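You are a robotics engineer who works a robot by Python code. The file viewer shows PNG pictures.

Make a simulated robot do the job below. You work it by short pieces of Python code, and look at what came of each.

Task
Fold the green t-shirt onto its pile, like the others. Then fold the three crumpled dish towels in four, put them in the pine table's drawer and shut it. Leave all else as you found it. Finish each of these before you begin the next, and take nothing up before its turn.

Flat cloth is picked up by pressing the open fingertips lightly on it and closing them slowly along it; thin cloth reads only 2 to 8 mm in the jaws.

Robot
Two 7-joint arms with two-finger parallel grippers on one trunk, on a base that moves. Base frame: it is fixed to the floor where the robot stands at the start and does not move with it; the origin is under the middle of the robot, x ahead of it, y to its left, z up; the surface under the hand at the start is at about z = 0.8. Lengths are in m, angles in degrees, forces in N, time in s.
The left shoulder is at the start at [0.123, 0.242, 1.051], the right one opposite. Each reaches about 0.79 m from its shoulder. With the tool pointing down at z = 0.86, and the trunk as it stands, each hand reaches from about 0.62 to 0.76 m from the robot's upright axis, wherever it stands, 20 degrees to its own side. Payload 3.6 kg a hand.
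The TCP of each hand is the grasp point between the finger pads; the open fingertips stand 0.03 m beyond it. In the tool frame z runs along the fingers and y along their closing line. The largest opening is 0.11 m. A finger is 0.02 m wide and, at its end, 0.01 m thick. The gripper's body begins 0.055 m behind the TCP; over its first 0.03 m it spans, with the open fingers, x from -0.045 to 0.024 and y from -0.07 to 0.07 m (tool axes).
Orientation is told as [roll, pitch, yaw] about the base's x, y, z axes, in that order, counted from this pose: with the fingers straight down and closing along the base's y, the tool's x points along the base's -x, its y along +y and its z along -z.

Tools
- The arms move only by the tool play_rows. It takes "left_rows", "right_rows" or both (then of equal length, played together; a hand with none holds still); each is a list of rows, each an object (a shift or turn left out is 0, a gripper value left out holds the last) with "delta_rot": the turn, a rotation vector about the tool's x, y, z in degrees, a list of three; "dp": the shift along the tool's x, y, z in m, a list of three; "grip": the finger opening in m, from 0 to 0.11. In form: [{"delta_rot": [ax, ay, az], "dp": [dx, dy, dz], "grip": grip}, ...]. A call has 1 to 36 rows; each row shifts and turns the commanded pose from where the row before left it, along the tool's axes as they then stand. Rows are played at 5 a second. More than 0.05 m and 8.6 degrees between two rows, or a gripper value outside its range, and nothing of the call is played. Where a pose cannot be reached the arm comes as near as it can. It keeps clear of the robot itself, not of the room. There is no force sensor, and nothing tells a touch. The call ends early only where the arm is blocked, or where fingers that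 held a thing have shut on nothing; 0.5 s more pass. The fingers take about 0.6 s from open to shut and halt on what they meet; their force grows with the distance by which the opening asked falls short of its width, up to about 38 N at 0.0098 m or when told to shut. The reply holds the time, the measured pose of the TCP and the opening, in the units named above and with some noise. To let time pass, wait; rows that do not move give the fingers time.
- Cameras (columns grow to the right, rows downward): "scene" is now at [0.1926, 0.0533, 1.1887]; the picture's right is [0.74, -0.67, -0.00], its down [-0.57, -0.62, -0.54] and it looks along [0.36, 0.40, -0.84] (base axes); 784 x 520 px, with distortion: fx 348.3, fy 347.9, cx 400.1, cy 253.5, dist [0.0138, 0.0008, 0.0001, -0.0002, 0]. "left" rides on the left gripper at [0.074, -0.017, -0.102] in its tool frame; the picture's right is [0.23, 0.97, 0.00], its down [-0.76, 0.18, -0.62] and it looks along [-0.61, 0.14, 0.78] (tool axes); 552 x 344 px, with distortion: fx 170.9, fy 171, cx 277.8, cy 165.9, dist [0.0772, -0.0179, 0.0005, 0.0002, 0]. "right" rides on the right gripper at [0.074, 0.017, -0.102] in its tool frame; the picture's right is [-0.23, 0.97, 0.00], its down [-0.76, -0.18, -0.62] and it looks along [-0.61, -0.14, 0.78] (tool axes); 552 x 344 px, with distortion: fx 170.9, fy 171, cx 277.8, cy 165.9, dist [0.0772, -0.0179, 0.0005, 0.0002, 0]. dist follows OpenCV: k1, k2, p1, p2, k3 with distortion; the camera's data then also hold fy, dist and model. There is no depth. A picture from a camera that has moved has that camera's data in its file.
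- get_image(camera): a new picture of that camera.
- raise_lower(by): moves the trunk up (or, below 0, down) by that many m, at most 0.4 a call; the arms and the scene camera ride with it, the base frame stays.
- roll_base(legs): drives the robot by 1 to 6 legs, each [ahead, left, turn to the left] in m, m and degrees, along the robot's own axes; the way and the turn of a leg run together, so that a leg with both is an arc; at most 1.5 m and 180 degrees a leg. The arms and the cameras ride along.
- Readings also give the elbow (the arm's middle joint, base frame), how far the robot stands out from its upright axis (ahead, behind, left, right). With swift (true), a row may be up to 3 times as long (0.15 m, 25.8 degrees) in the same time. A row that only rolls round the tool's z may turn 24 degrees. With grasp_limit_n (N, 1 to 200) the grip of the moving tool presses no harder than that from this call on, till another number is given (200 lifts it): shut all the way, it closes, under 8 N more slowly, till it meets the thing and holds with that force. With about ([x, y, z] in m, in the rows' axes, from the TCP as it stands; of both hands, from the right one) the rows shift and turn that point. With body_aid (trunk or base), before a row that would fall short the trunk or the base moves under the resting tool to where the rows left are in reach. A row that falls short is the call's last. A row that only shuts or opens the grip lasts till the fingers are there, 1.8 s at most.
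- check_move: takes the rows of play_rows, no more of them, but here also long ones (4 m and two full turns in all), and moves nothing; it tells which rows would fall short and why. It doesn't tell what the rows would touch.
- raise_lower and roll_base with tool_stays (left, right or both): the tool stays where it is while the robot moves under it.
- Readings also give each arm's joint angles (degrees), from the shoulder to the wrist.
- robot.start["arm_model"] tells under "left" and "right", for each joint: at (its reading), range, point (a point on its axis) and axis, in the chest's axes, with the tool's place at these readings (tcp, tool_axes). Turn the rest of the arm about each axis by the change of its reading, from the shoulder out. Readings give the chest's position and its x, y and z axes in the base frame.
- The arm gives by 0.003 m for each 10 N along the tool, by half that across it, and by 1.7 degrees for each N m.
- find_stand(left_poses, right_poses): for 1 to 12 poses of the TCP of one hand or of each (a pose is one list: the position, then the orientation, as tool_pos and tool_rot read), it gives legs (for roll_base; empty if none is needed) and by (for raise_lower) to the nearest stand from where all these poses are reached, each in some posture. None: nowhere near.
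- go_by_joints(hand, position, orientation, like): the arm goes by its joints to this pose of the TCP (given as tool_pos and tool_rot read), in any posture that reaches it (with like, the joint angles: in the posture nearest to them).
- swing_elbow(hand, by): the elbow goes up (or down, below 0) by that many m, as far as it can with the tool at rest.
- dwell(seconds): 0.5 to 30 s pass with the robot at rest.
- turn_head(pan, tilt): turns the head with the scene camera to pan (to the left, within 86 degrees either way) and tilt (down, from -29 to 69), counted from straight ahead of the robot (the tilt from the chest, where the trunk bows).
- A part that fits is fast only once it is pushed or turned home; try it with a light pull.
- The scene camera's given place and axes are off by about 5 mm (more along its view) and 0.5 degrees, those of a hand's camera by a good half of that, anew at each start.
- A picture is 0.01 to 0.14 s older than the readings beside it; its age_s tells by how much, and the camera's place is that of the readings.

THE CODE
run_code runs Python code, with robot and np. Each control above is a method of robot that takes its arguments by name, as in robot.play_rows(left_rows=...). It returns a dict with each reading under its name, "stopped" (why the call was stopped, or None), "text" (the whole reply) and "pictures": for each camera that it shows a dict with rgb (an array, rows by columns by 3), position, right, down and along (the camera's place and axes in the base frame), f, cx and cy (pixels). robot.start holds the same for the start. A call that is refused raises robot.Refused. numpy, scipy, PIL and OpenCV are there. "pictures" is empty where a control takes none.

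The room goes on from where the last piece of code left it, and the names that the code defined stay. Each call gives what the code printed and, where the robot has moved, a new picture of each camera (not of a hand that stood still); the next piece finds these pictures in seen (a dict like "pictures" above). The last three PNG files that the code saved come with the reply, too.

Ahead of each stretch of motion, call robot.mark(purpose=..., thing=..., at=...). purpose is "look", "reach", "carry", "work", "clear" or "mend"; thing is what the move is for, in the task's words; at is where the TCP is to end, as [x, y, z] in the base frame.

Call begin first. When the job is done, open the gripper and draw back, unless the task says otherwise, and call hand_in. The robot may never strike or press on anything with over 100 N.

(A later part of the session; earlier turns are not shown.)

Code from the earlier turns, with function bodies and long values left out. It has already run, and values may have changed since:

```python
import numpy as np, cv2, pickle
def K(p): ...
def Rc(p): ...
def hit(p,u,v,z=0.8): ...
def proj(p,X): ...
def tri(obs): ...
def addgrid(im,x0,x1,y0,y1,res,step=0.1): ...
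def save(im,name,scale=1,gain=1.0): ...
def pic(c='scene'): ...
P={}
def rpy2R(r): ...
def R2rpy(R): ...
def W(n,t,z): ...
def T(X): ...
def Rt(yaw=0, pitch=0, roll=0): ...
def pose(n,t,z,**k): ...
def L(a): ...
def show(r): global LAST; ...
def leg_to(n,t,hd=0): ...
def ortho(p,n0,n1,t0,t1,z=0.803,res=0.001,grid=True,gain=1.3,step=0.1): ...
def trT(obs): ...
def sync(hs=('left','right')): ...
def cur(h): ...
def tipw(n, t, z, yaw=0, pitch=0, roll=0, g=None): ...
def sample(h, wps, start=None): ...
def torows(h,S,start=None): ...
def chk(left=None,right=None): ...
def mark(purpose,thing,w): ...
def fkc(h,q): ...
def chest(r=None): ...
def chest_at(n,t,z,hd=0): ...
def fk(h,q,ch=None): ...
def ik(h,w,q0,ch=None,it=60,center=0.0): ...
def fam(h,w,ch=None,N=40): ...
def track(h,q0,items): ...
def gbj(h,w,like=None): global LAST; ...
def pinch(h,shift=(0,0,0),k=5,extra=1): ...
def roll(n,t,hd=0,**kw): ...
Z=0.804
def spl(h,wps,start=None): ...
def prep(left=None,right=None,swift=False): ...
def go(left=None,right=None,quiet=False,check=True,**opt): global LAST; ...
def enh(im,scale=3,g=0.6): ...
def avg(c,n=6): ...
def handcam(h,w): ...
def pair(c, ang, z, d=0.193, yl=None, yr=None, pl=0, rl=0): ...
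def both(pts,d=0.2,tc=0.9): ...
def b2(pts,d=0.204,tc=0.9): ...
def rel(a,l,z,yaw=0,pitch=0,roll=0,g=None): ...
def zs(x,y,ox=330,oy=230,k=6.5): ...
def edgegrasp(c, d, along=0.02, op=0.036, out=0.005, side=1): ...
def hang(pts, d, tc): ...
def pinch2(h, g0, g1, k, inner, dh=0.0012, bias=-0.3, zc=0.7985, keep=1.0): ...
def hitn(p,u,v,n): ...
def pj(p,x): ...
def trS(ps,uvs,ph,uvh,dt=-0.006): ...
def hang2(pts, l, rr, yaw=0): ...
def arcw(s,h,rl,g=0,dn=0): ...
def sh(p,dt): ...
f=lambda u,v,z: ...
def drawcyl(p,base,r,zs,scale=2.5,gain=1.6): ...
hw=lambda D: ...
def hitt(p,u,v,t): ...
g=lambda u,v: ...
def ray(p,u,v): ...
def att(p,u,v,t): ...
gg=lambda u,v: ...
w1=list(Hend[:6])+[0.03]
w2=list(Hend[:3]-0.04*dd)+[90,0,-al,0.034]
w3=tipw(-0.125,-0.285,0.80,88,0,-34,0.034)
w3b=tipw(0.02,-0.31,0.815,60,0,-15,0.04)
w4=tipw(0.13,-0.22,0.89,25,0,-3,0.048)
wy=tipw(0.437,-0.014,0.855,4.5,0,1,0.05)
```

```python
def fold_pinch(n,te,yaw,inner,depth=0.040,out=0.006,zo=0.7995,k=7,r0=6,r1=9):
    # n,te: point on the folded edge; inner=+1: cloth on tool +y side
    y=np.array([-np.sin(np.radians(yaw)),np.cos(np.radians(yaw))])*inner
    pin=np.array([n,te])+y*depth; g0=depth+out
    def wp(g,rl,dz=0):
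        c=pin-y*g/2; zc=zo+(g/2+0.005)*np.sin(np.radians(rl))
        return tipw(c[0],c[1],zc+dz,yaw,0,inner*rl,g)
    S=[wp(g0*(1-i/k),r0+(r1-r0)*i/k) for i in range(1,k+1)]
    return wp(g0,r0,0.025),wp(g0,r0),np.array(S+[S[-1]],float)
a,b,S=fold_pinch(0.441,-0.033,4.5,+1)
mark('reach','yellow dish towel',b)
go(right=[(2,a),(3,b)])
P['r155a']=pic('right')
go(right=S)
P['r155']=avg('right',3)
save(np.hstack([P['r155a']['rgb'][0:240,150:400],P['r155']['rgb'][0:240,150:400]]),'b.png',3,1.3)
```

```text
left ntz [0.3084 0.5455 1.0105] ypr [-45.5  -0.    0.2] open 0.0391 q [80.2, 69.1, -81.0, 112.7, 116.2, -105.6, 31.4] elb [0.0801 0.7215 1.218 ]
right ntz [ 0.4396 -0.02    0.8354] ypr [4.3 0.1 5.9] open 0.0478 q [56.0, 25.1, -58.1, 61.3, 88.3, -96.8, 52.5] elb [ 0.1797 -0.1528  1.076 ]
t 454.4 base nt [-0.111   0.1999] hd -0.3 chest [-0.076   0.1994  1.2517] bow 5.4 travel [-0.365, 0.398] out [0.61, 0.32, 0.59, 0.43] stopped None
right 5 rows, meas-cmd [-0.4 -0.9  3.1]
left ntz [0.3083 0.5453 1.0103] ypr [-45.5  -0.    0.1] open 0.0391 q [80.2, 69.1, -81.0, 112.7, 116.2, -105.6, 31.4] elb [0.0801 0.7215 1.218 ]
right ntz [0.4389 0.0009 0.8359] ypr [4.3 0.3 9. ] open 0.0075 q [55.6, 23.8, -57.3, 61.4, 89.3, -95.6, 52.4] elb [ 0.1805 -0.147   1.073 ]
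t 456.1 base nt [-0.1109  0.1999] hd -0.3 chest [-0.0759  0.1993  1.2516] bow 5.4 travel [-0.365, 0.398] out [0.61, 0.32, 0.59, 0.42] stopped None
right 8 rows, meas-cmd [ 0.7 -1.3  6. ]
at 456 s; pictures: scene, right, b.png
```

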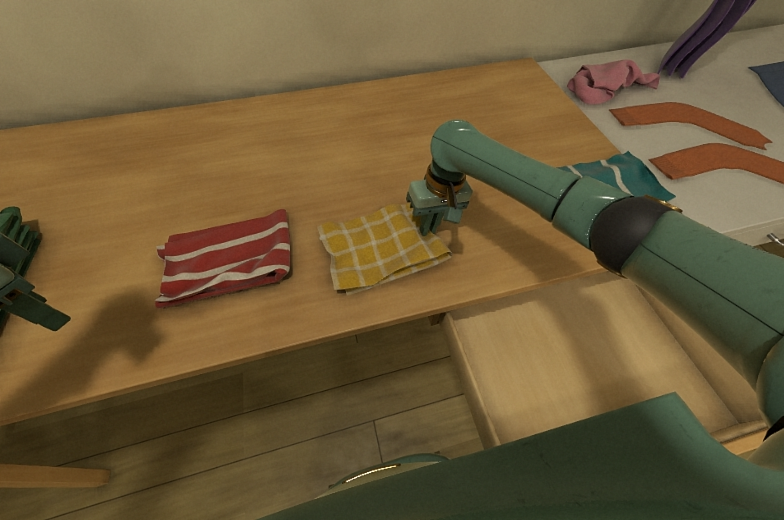

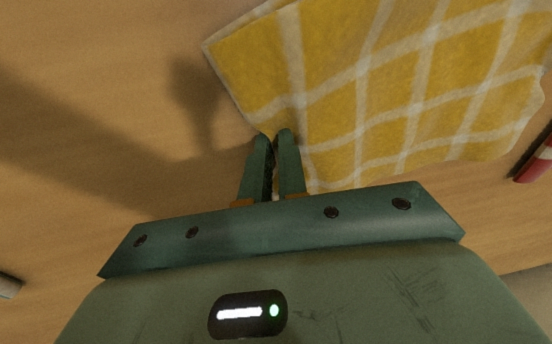

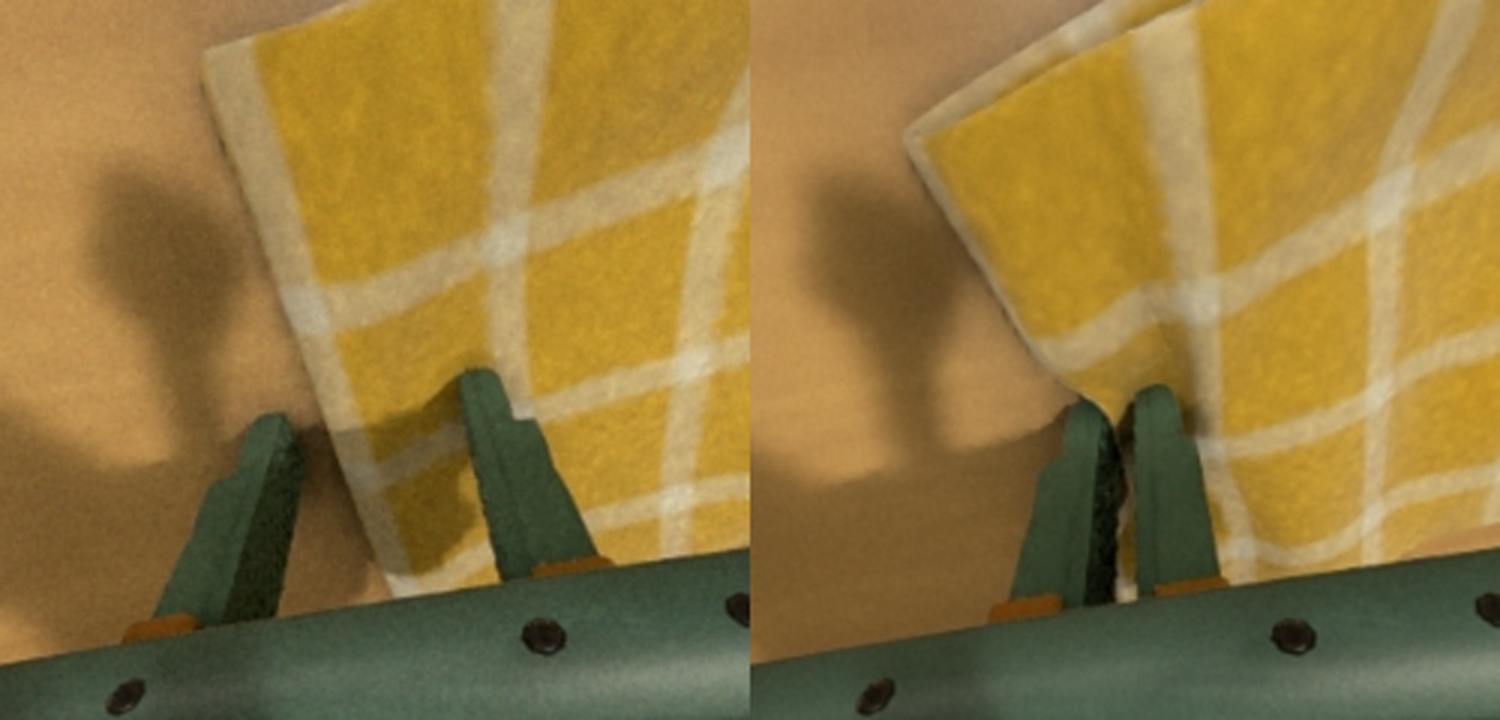

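```python
wl=tipw(0.43,0.06,Z+0.245,2,0,0,0)
mark('carry','yellow dish towel',tipw(0.07,-0.23,0.71))
go(right=[(2,tipw(0.439,0.008,Z+0.035,4.5,0,6,0)),(3,tipw(0.437,0.03,Z+0.13,4,0,4,0)),(5,wl)])
P['s156']=avg('scene',3);P['r156']=avg('right',3);P['l156']=avg('left',3)
save(P['s156']['rgb'][20:320,250:600],'a.png',3.3,1.3);save(P['r156']['rgb'],'b.png',2.5,1.3)
```

```text
left ntz [0.3093 0.5455 1.0103] ypr [-45.5  -0.    0.1] open 0.0391 q [80.2, 69.1, -81.0, 112.7, 116.3, -105.6, 31.4] elb [0.0801 0.7215 1.218 ]
right ntz [0.4293 0.0598 1.0792] ypr [ 1.9 -0.   0. ] open 0.0032 q [85.1, 24.4, -69.7, 80.5, 125.2, -130.7, 98.4] elb [ 0.2362 -0.1473  1.206 ]
t 458.5 base nt [-0.1109  0.1999] hd -0.3 chest [-0.0752  0.1992  1.2516] bow 5.5 travel [-0.365, 0.398] out [0.6, 0.32, 0.59, 0.42] stopped None
right 10 rows, meas-cmd [-0.7 -0.2  0.2]
at 459 s; pictures: scene, right, a.png, b.png
```

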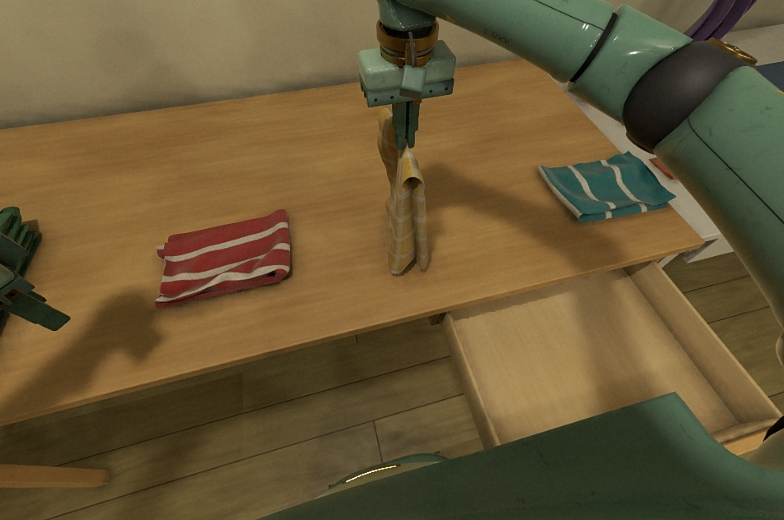

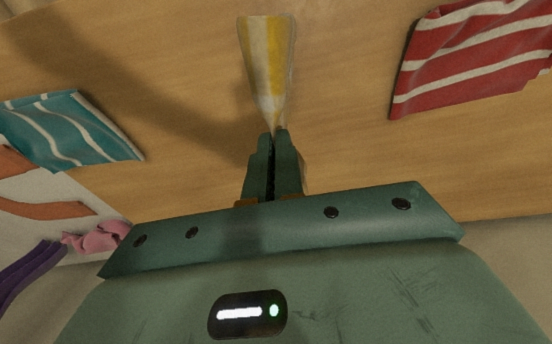

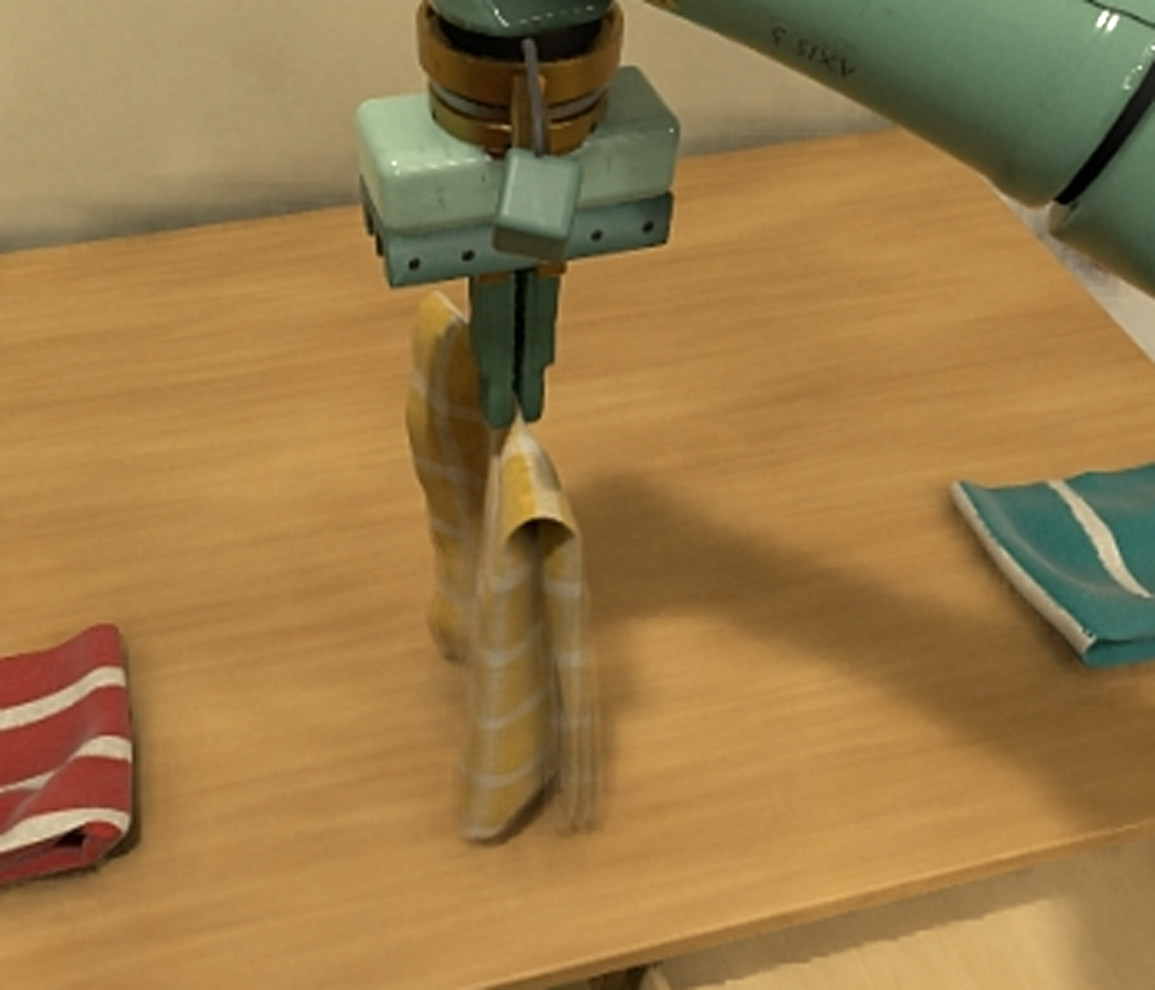

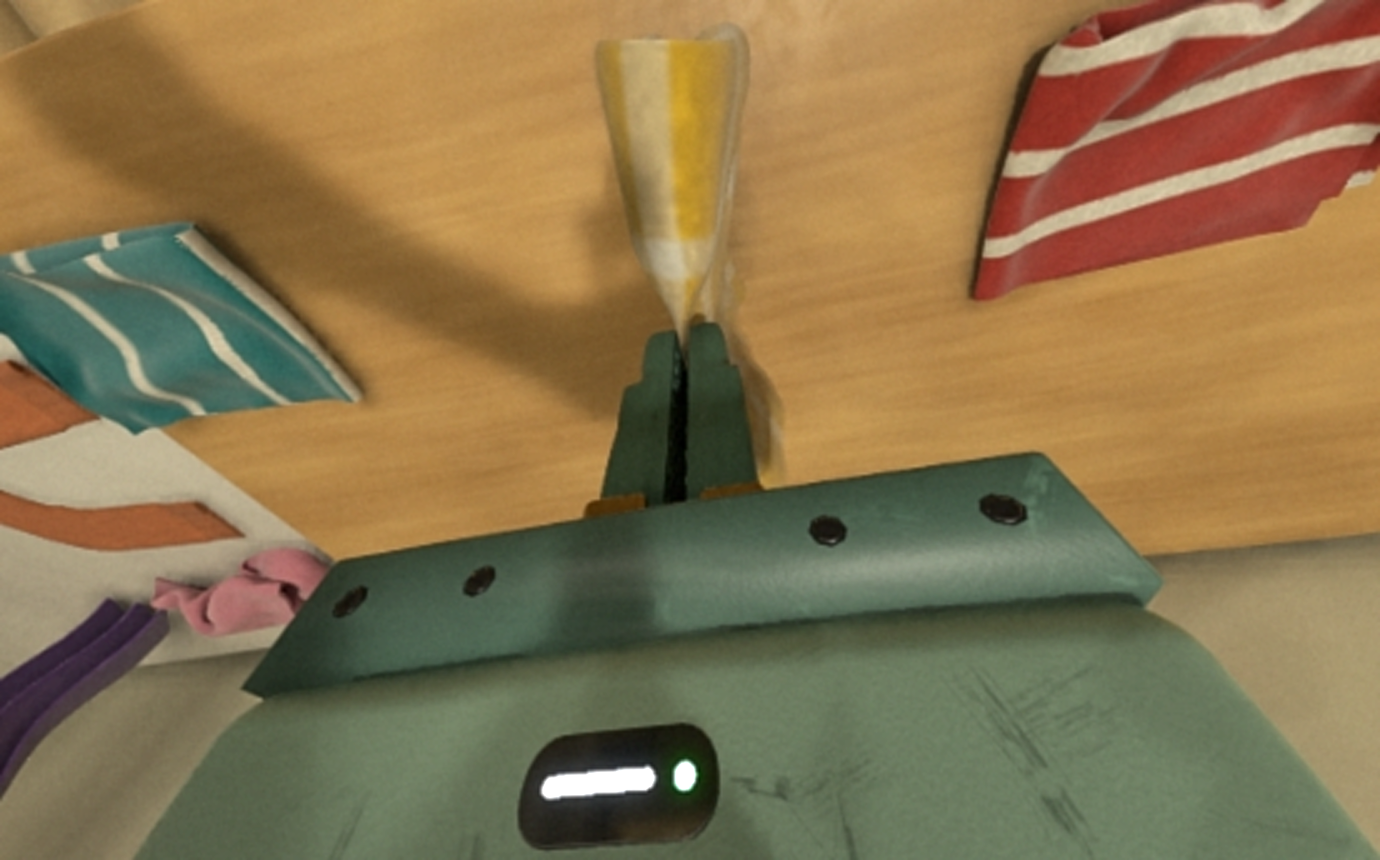

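```python
def ease(h,w,N,via=None):
    a=cur(h); b=np.array(w,float); S=[]
    for i in range(1,N+1):
        x=i/N; s=x*x*(3-2*x)
        if via is None: S.append(a+(b-a)*s)
        else:
            c=np.array(via,float); S.append((1-s)**2*a+2*s*(1-s)*c+s*s*b)
    return np.array(S)
w=tipw(0.215,-0.35,1.045,90,0,0,0)
mark('carry','yellow dish towel',tipw(0.0,-0.355,0.712,90))
go(right=ease('right',w,17,via=tipw(0.29,-0.13,1.065,46,0,0,0)))
P['s157']=avg('scene',1);P['r157']=avg('right',1)
save(P['s157']['rgb'][100:460,430:784],'a.png',3,1.3);save(P['r157']['rgb'],'b.png',2.5,1.3)
```

```text
left ntz [0.3092 0.5452 1.0104] ypr [-45.5  -0.    0.1] open 0.0391 q [80.2, 69.1, -81.0, 112.7, 116.2, -105.6, 31.3] elb [0.0801 0.7215 1.218 ]
right ntz [ 0.2139 -0.3506  1.0747] ypr [90.   0.2  0. ] open 0.0032 q [40.5, 104.3, -43.1, 105.5, 128.7, -95.9, -55.6] elb [-0.073  -0.3501  1.31  ]
t 463.0 base nt [-0.1109  0.1999] hd -0.3 chest [-0.0754  0.1989  1.2519] bow 5.5 travel [-0.365, 0.398] out [0.48, 0.32, 0.59, 0.65] stopped None
right 17 rows, meas-cmd [-1.1 -0.6 -0.3]
at 463 s; pictures: scene, right, a.png, b.png
```

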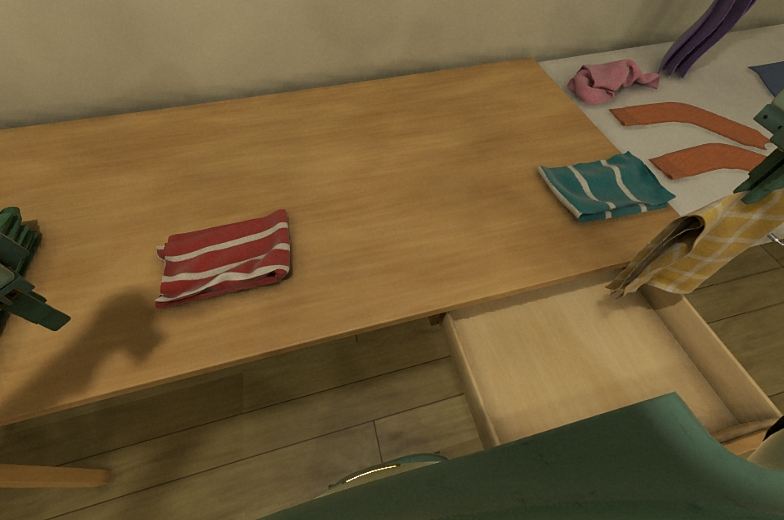

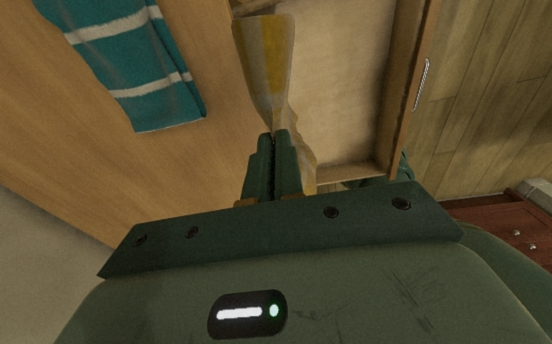

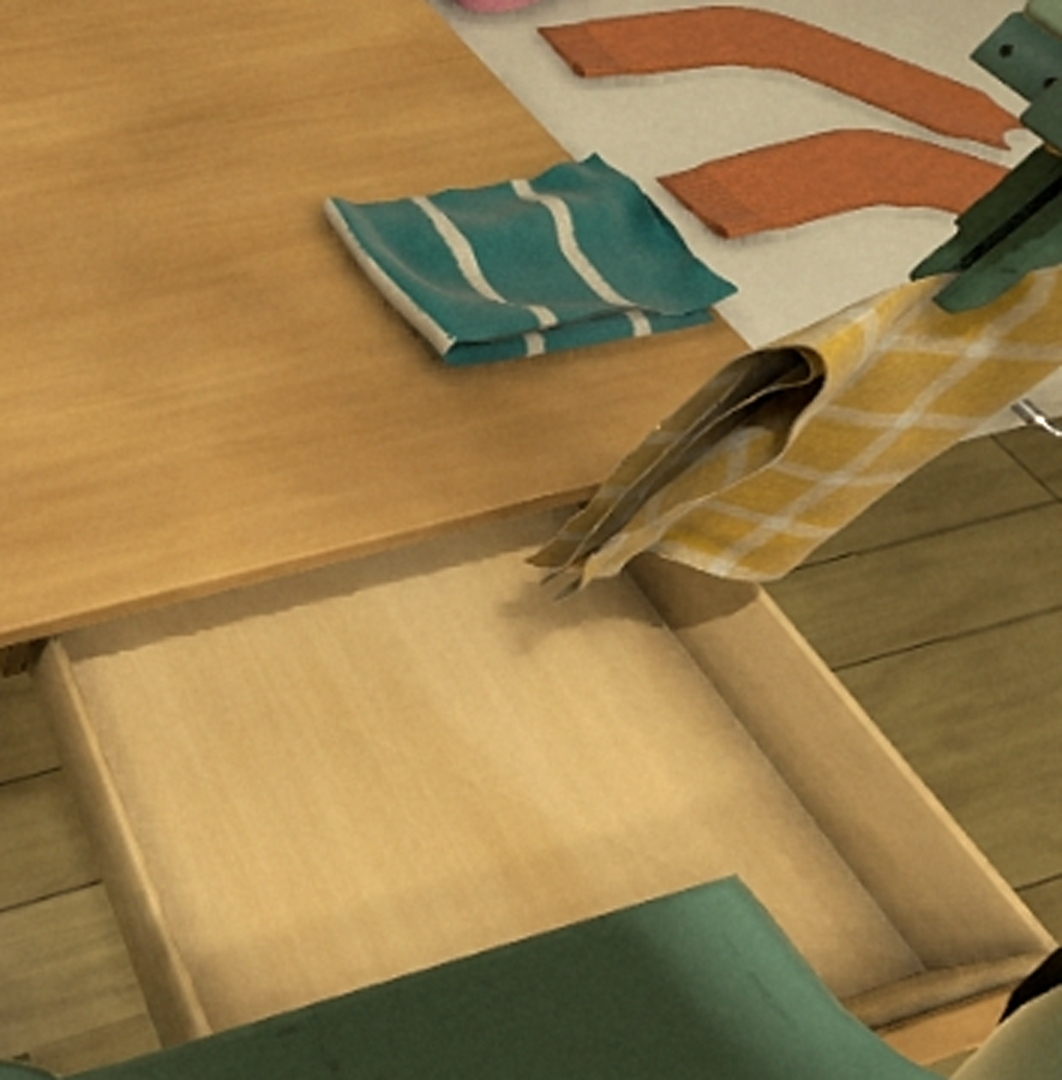

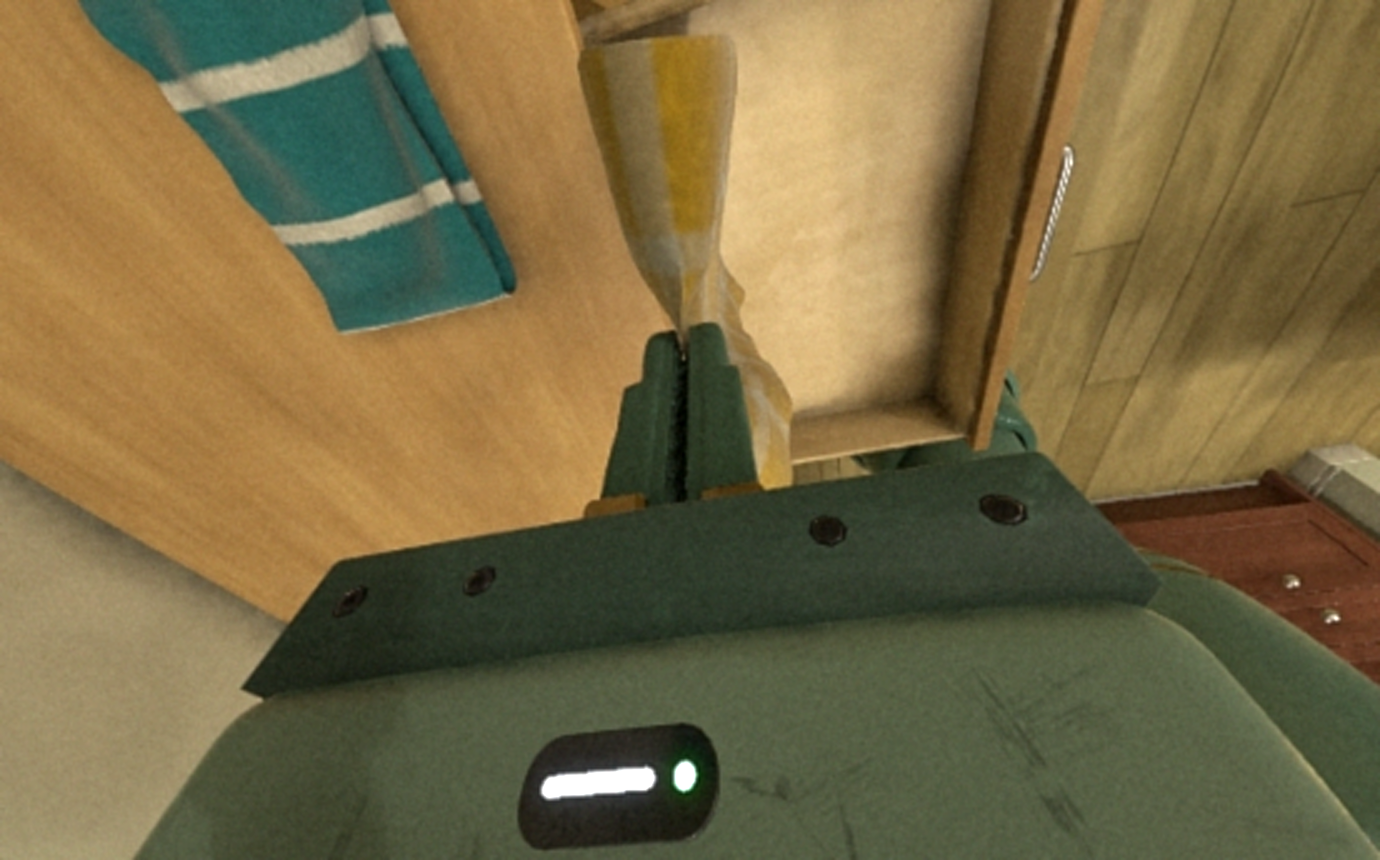

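```python
ps=avg('scene',3); pr=avg('right',3); P['s158']=ps;P['r158']=pr
save(ps['rgb'][160:340,560:784],'a.png',5.5,1.4)
for nn_ in (0.19,0.205,0.22):
    print(nn_,[np.round(hitn(P['s157'],430+u/3,100+v/3,nn_),3) for u,v in [(768,580),(527,561),(555,600),(583,586),(790,348)]])
print('right wall top',[np.round(T(hit(P['s157'],430+u/3,100+v/3,0.767)),3) for u,v in [(757,592),(1040,955)]])
print('left wall top',[np.round(T(hit(P['s157'],430+u/3,100+v/3,0.767)),3) for u,v in [(66,650),(213,1025)]])
print('table edge',[np.round(T(hit(P['s157'],430+u/3,100+v/3,0.802)),3) for u,v in [(100,608),(560,490)]])
print('hand cam: table edge',[np.round(T(hit(pr,u/2.5,v/2.5,0.802)),3) for u,v in [(565,10)]],'front in',[np.round(T(hit(pr,u/2.5,v/2.5,0.688)),3) for u,v in [(992,5),(935,398)]],'rwall floor',np.round(T(hit(pr,703/2.5,3/2.5,0.688)),3))
```

```text
0.19 [array([ 0.19 , -0.49 ,  0.732]), array([ 0.19 , -0.211,  0.893]), array([ 0.19 , -0.274,  0.813]), array([ 0.19 , -0.286,  0.826]), array([ 0.19 , -0.238,  1.062])]
0.205 [array([ 0.205, -0.547,  0.675]), array([ 0.205, -0.244,  0.85 ]), array([ 0.205, -0.313,  0.763]), array([ 0.205, -0.326,  0.777]), array([ 0.205, -0.273,  1.033])]
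0.22 [array([ 0.22 , -0.605,  0.619]), array([ 0.22 , -0.278,  0.807]), array([ 0.22 , -0.352,  0.713]), array([ 0.22 , -0.366,  0.728]), array([ 0.22 , -0.309,  1.005])]
right wall top [array([ 0.175, -0.441,  0.767]), array([-0.047, -0.434,  0.767])]
left wall top [array([0.254, 0.012, 0.767]), array([0.034, 0.01 , 0.767])]
table edge [array([ 0.261, -0.008,  0.802]), array([ 0.263, -0.334,  0.802])]
hand cam: table edge [array([ 0.27 , -0.463,  0.802])] front in [array([-0.041, -0.397,  0.688]), array([-0.047,  0.004,  0.688])] rwall floor [ 0.183 -0.454  0.688]
at 463 s; pictures: a.png
```

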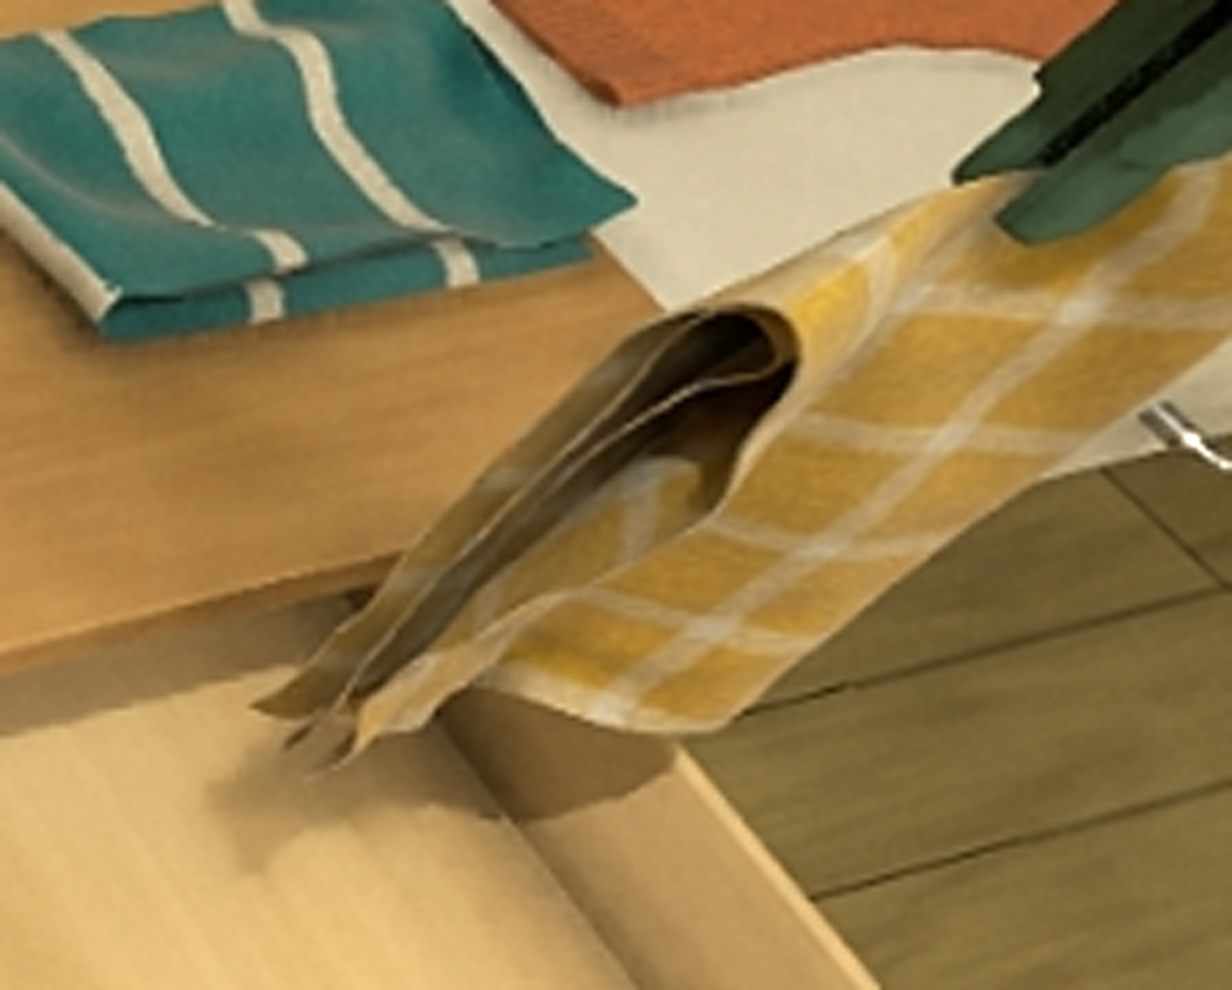

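```python
tcol=-0.357
dw=lambda n,z,lean,g=0,t=None:tipw(n,tcol if t is None else t,z,90,0,-lean,g)
go(right=ease('right',dw(0.338,1.058,0),7,via=dw(0.25,1.075,0)),quiet=True)
P['s159a']=pic('scene');P['r159a']=pic('right')
go(right=[(2,dw(0.325,1.04,0)),(2,dw(0.268,1.028,5)),(2,dw(0.207,1.008,12)),(2,dw(0.156,0.975,18)),(2,dw(0.118,0.93,22)),(2,dw(0.095,0.875,24))])
P['s159']=pic('scene');P['r159']=pic('right')
save(np.hstack([P['s159a']['rgb'][100:400,484:784],P['s159']['rgb'][160:460,484:784]]),'a.png',2.4,1.3);save(P['r159']['rgb'],'b.png',2.5,1.3)
```

```text
left ntz [0.3093 0.5454 1.0103] ypr [-45.5  -0.    0.1] open 0.0391 q [80.1, 69.0, -81.0, 112.6, 116.1, -105.5, 31.3] elb [0.0801 0.7215 1.218 ]
right ntz [ 0.0828 -0.3568  0.9018] ypr [ 90.1   0.1 -23.9] open 0.0032 q [52.1, 116.3, -106.3, 116.7, 77.1, -9.6, -79.6] elb [-0.1451 -0.3341  1.323 ]
t 468.4 base nt [-0.1109  0.1999] hd -0.3 chest [-0.0751  0.1989  1.2523] bow 5.5 travel [-0.365, 0.398] out [0.48, 0.32, 0.59, 0.66] stopped None
right 12 rows, meas-cmd [ 0.   0.2 -0.6]
at 469 s; pictures: scene, right, a.png, b.png
```

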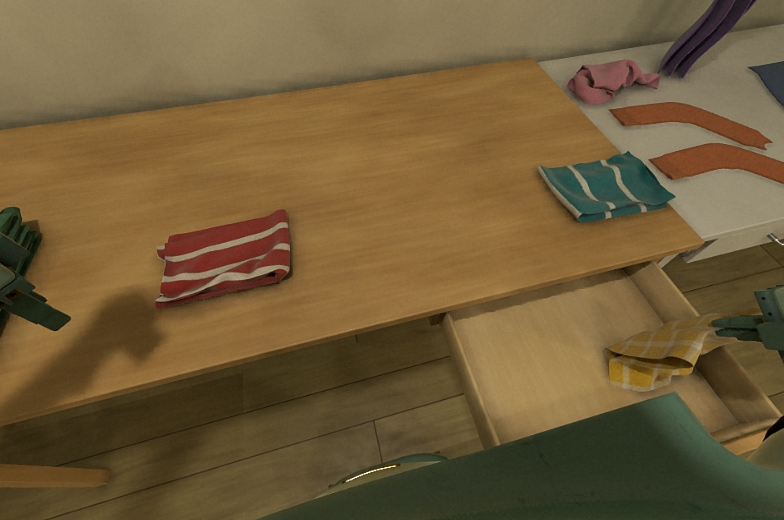

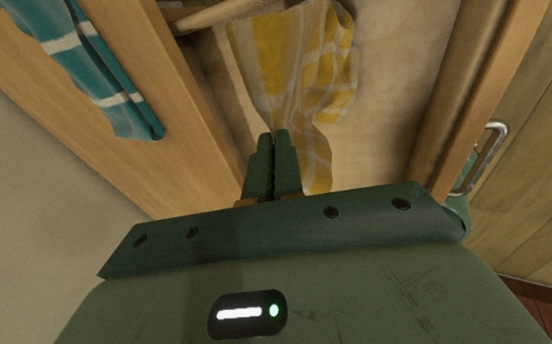

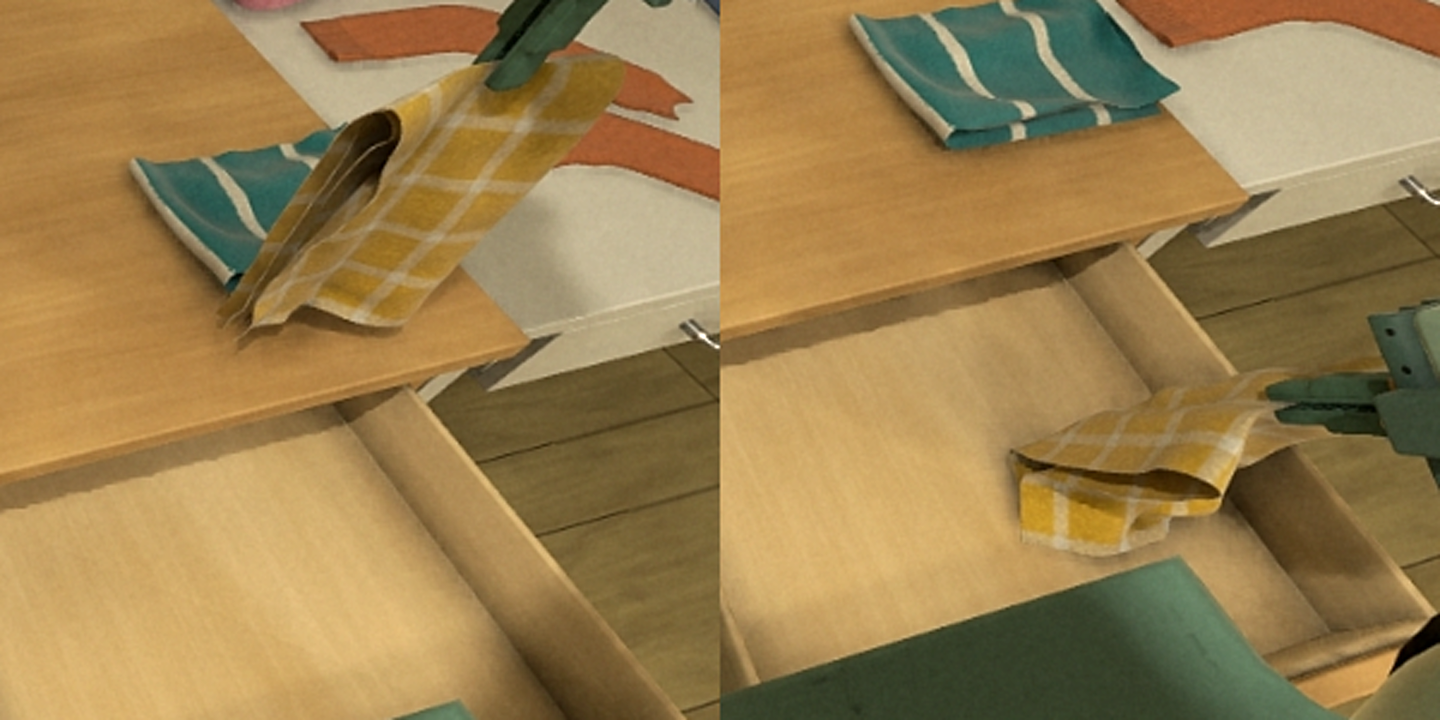

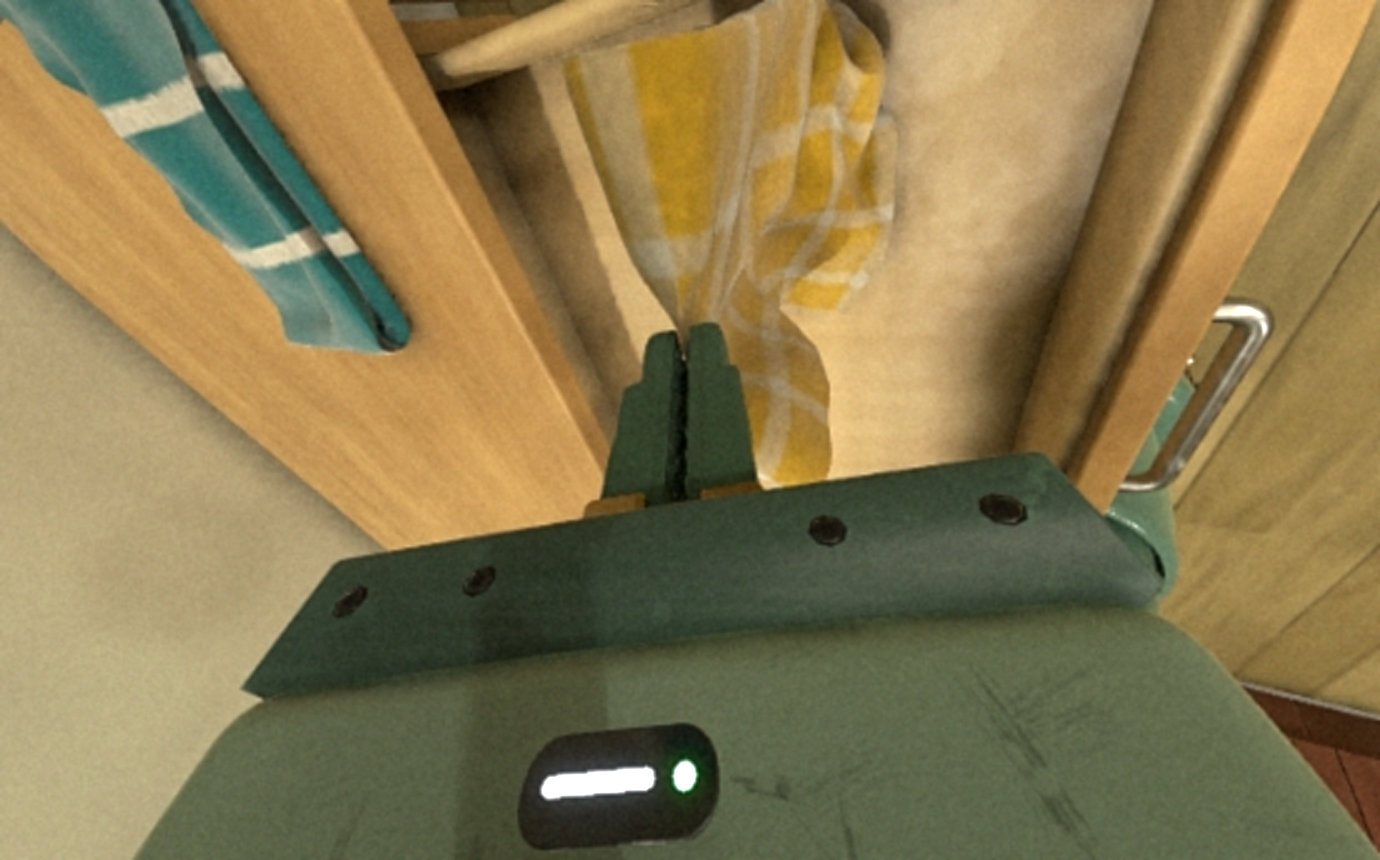

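```python
mark('mend','yellow dish towel',dw(0.238,0.945,0))
go(right=ease('right',dw(0.238,0.947,0),10,via=dw(0.11,0.99,12)))
P['s160']=pic('scene');P['r160']=pic('right')
save(P['s160']['rgb'][170:420,520:784],'a.png',4.2,1.3);save(P['r160']['rgb'],'b.png',2.5,1.3)
```

```text
left ntz [0.3092 0.5452 1.0104] ypr [-45.5  -0.    0.1] open 0.0391 q [80.3, 69.1, -81.0, 112.7, 116.3, -105.7, 31.4] elb [0.0801 0.7215 1.218 ]
right ntz [ 0.2369 -0.358   0.9766] ypr [90.1  0.1 -0.2] open 0.0031 q [31.4, 93.9, -44.5, 98.1, 115.4, -84.3, -60.1] elb [-0.0379 -0.355   1.2589]
t 471.0 base nt [-0.1109  0.1999] hd -0.3 chest [-0.0751  0.199   1.251 ] bow 5.5 travel [-0.365, 0.398] out [0.48, 0.32, 0.59, 0.66] stopped None
right 10 rows, meas-cmd [-1.1 -1.  -0.4]
at 471 s; pictures: scene, right, a.png, b.png
```

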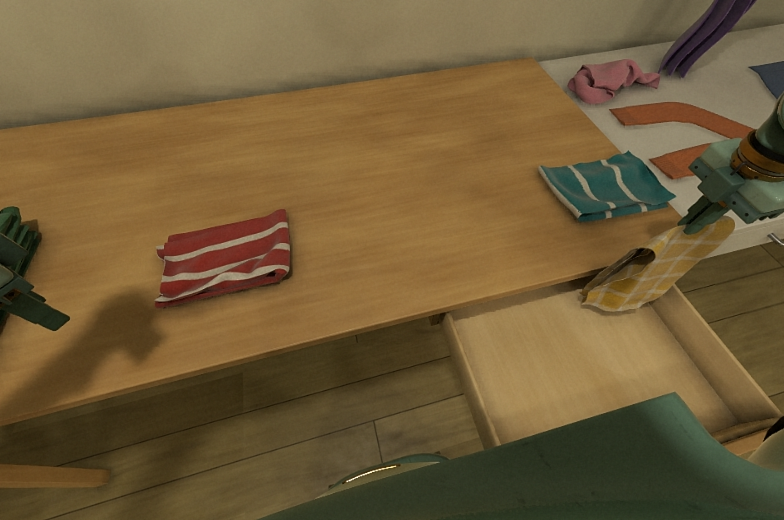

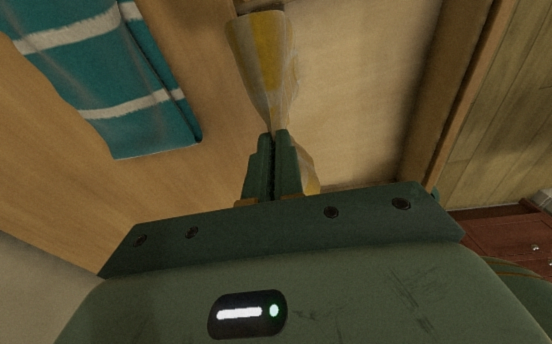

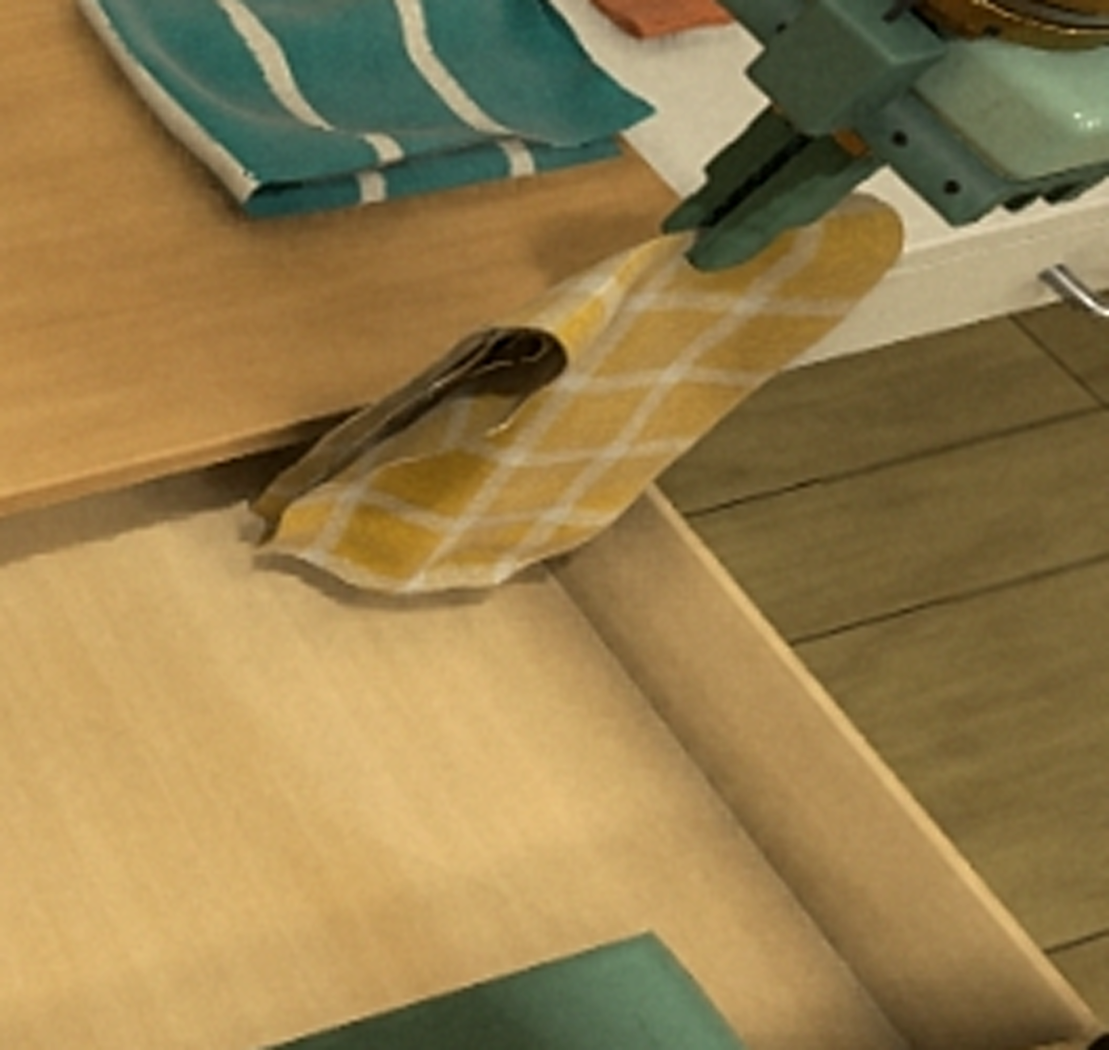

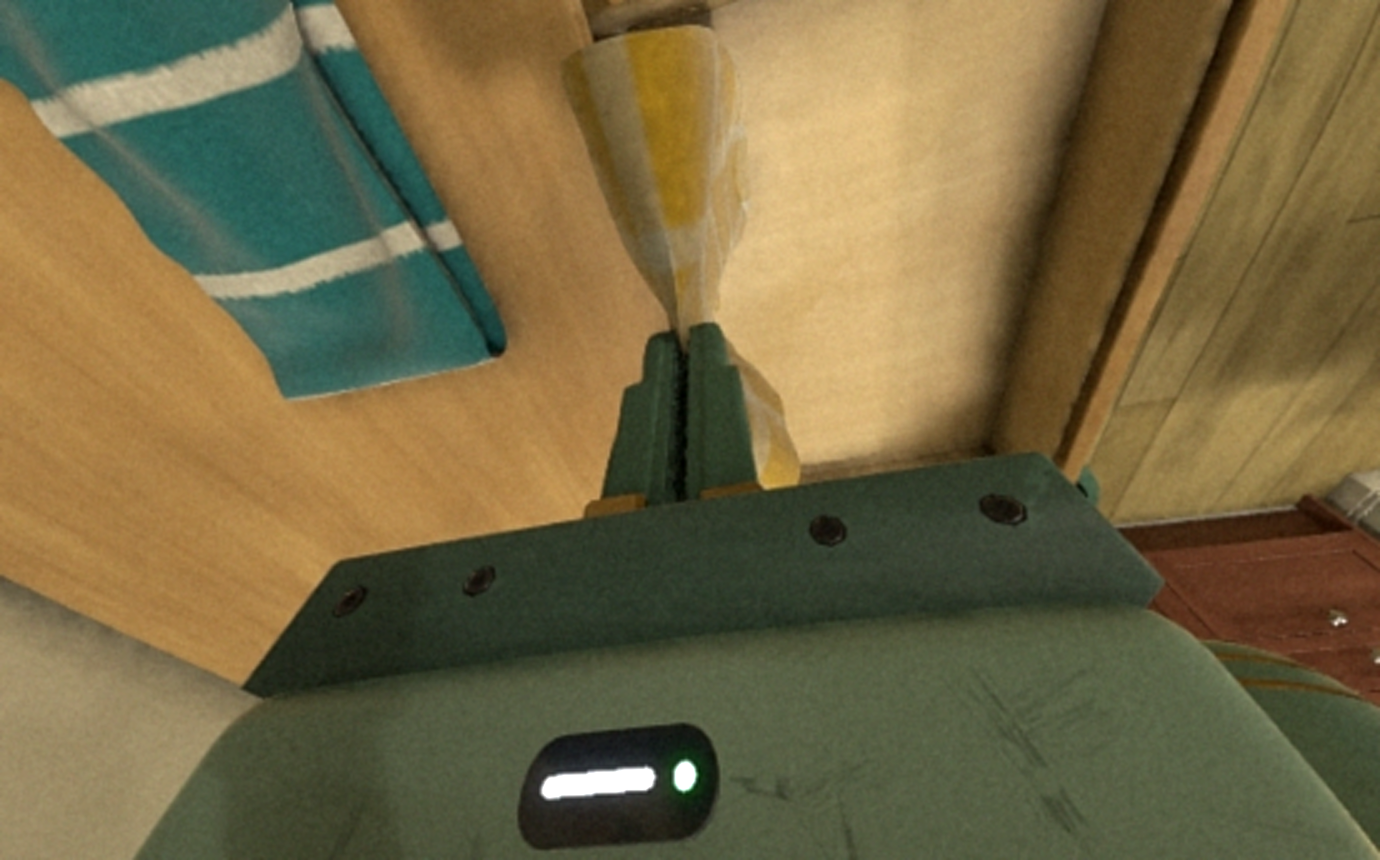

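```python
ps=avg('scene',4); P['s161']=ps
save(ps['rgb'][240:330,570:700],'a.png',9,1.4)
for z in (0.70,0.715):
    print(z,[np.round(T(hit(P['s160'],520+u/4.2,170+v/4.2,z)),3) for u,v in [(255,548),(250,505),(410,592),(497,583),(600,528)]])
print('shadow',[np.round(T(hit(P['s160'],520+u/4.2,170+v/4.2,0.688)),3) for u,v in [(255,565),(380,608),(490,600)]])
```

```text
0.7 [array([ 0.242, -0.29 ,  0.7  ]), array([ 0.265, -0.301,  0.7  ]), array([ 0.2  , -0.352,  0.7  ]), array([ 0.193, -0.398,  0.7  ]), array([ 0.206, -0.469,  0.7  ])]
0.715 [array([ 0.237, -0.28 ,  0.715]), array([ 0.26 , -0.291,  0.715]), array([ 0.196, -0.341,  0.715]), array([ 0.189, -0.385,  0.715]), array([ 0.202, -0.455,  0.715])]
shadow [array([ 0.237, -0.293,  0.688]), array([ 0.199, -0.341,  0.688]), array([ 0.189, -0.399,  0.688])]
at 473 s; pictures: a.png
```

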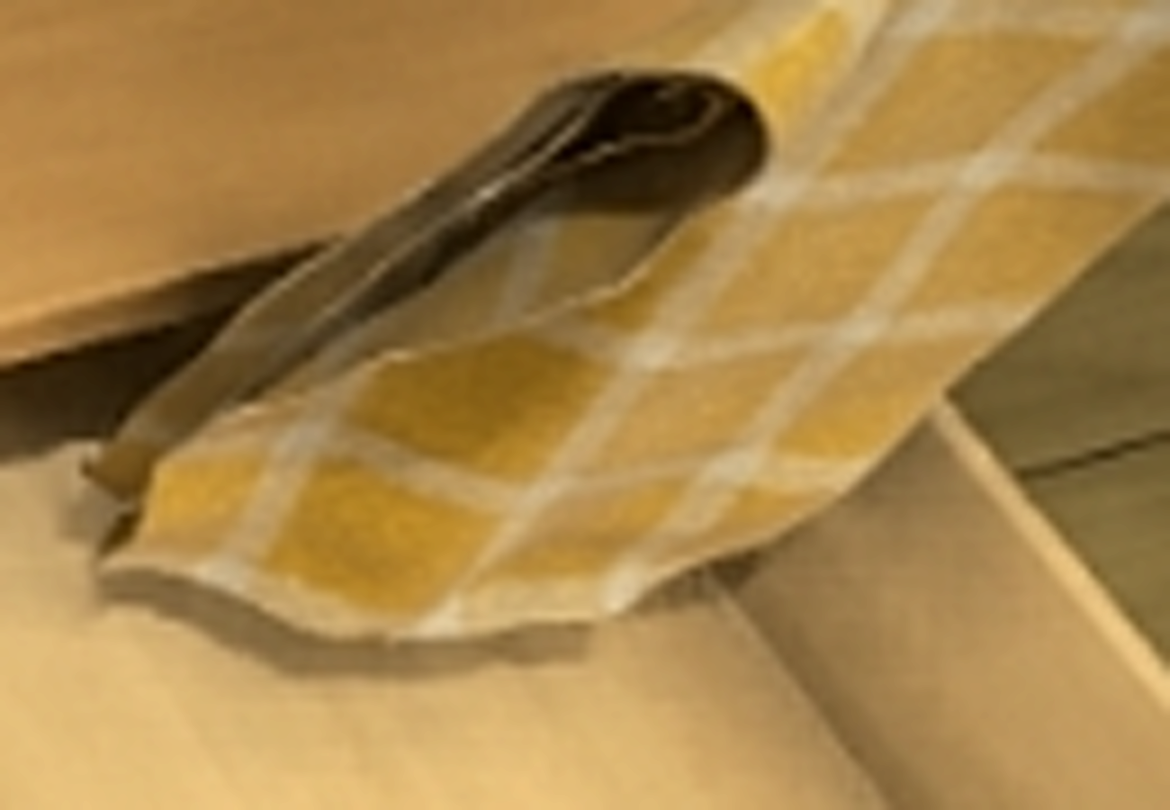

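```python
mark('carry','yellow dish towel',dw(-0.005,0.722,5))
go(right=[(2,dw(0.234,0.924,0)),(2,dw(0.18,0.916,3)),(2,dw(0.135,0.895,7)),(2,dw(0.098,0.868,9))])
P['s162']=avg('scene',2);P['r162']=pic('right')
save(P['s162']['rgb'][220:440,540:784],'a.png',4.8,1.3);save(P['r162']['rgb'],'b.png',2.5,1.3)
```

```text
left ntz [0.3091 0.5451 1.0105] ypr [-45.5  -0.    0.1] open 0.0391 q [80.2, 69.1, -81.0, 112.7, 116.2, -105.6, 31.4] elb [0.0801 0.7215 1.218 ]
right ntz [ 0.0927 -0.3576  0.8972] ypr [89.9  0.1 -9.1] open 0.0031 q [28.2, 111.6, -81.2, 114.3, 92.5, -25.3, -75.7] elb [-0.0865 -0.3432  1.333 ]
t 475.2 base nt [-0.1109  0.1999] hd -0.3 chest [-0.0755  0.1987  1.2517] bow 5.5 travel [-0.365, 0.398] out [0.48, 0.32, 0.59, 0.66] stopped None
right 8 rows, meas-cmd [-0.6 -0.6 -0.4]
at 475 s; pictures: scene, right, a.png, b.png
```

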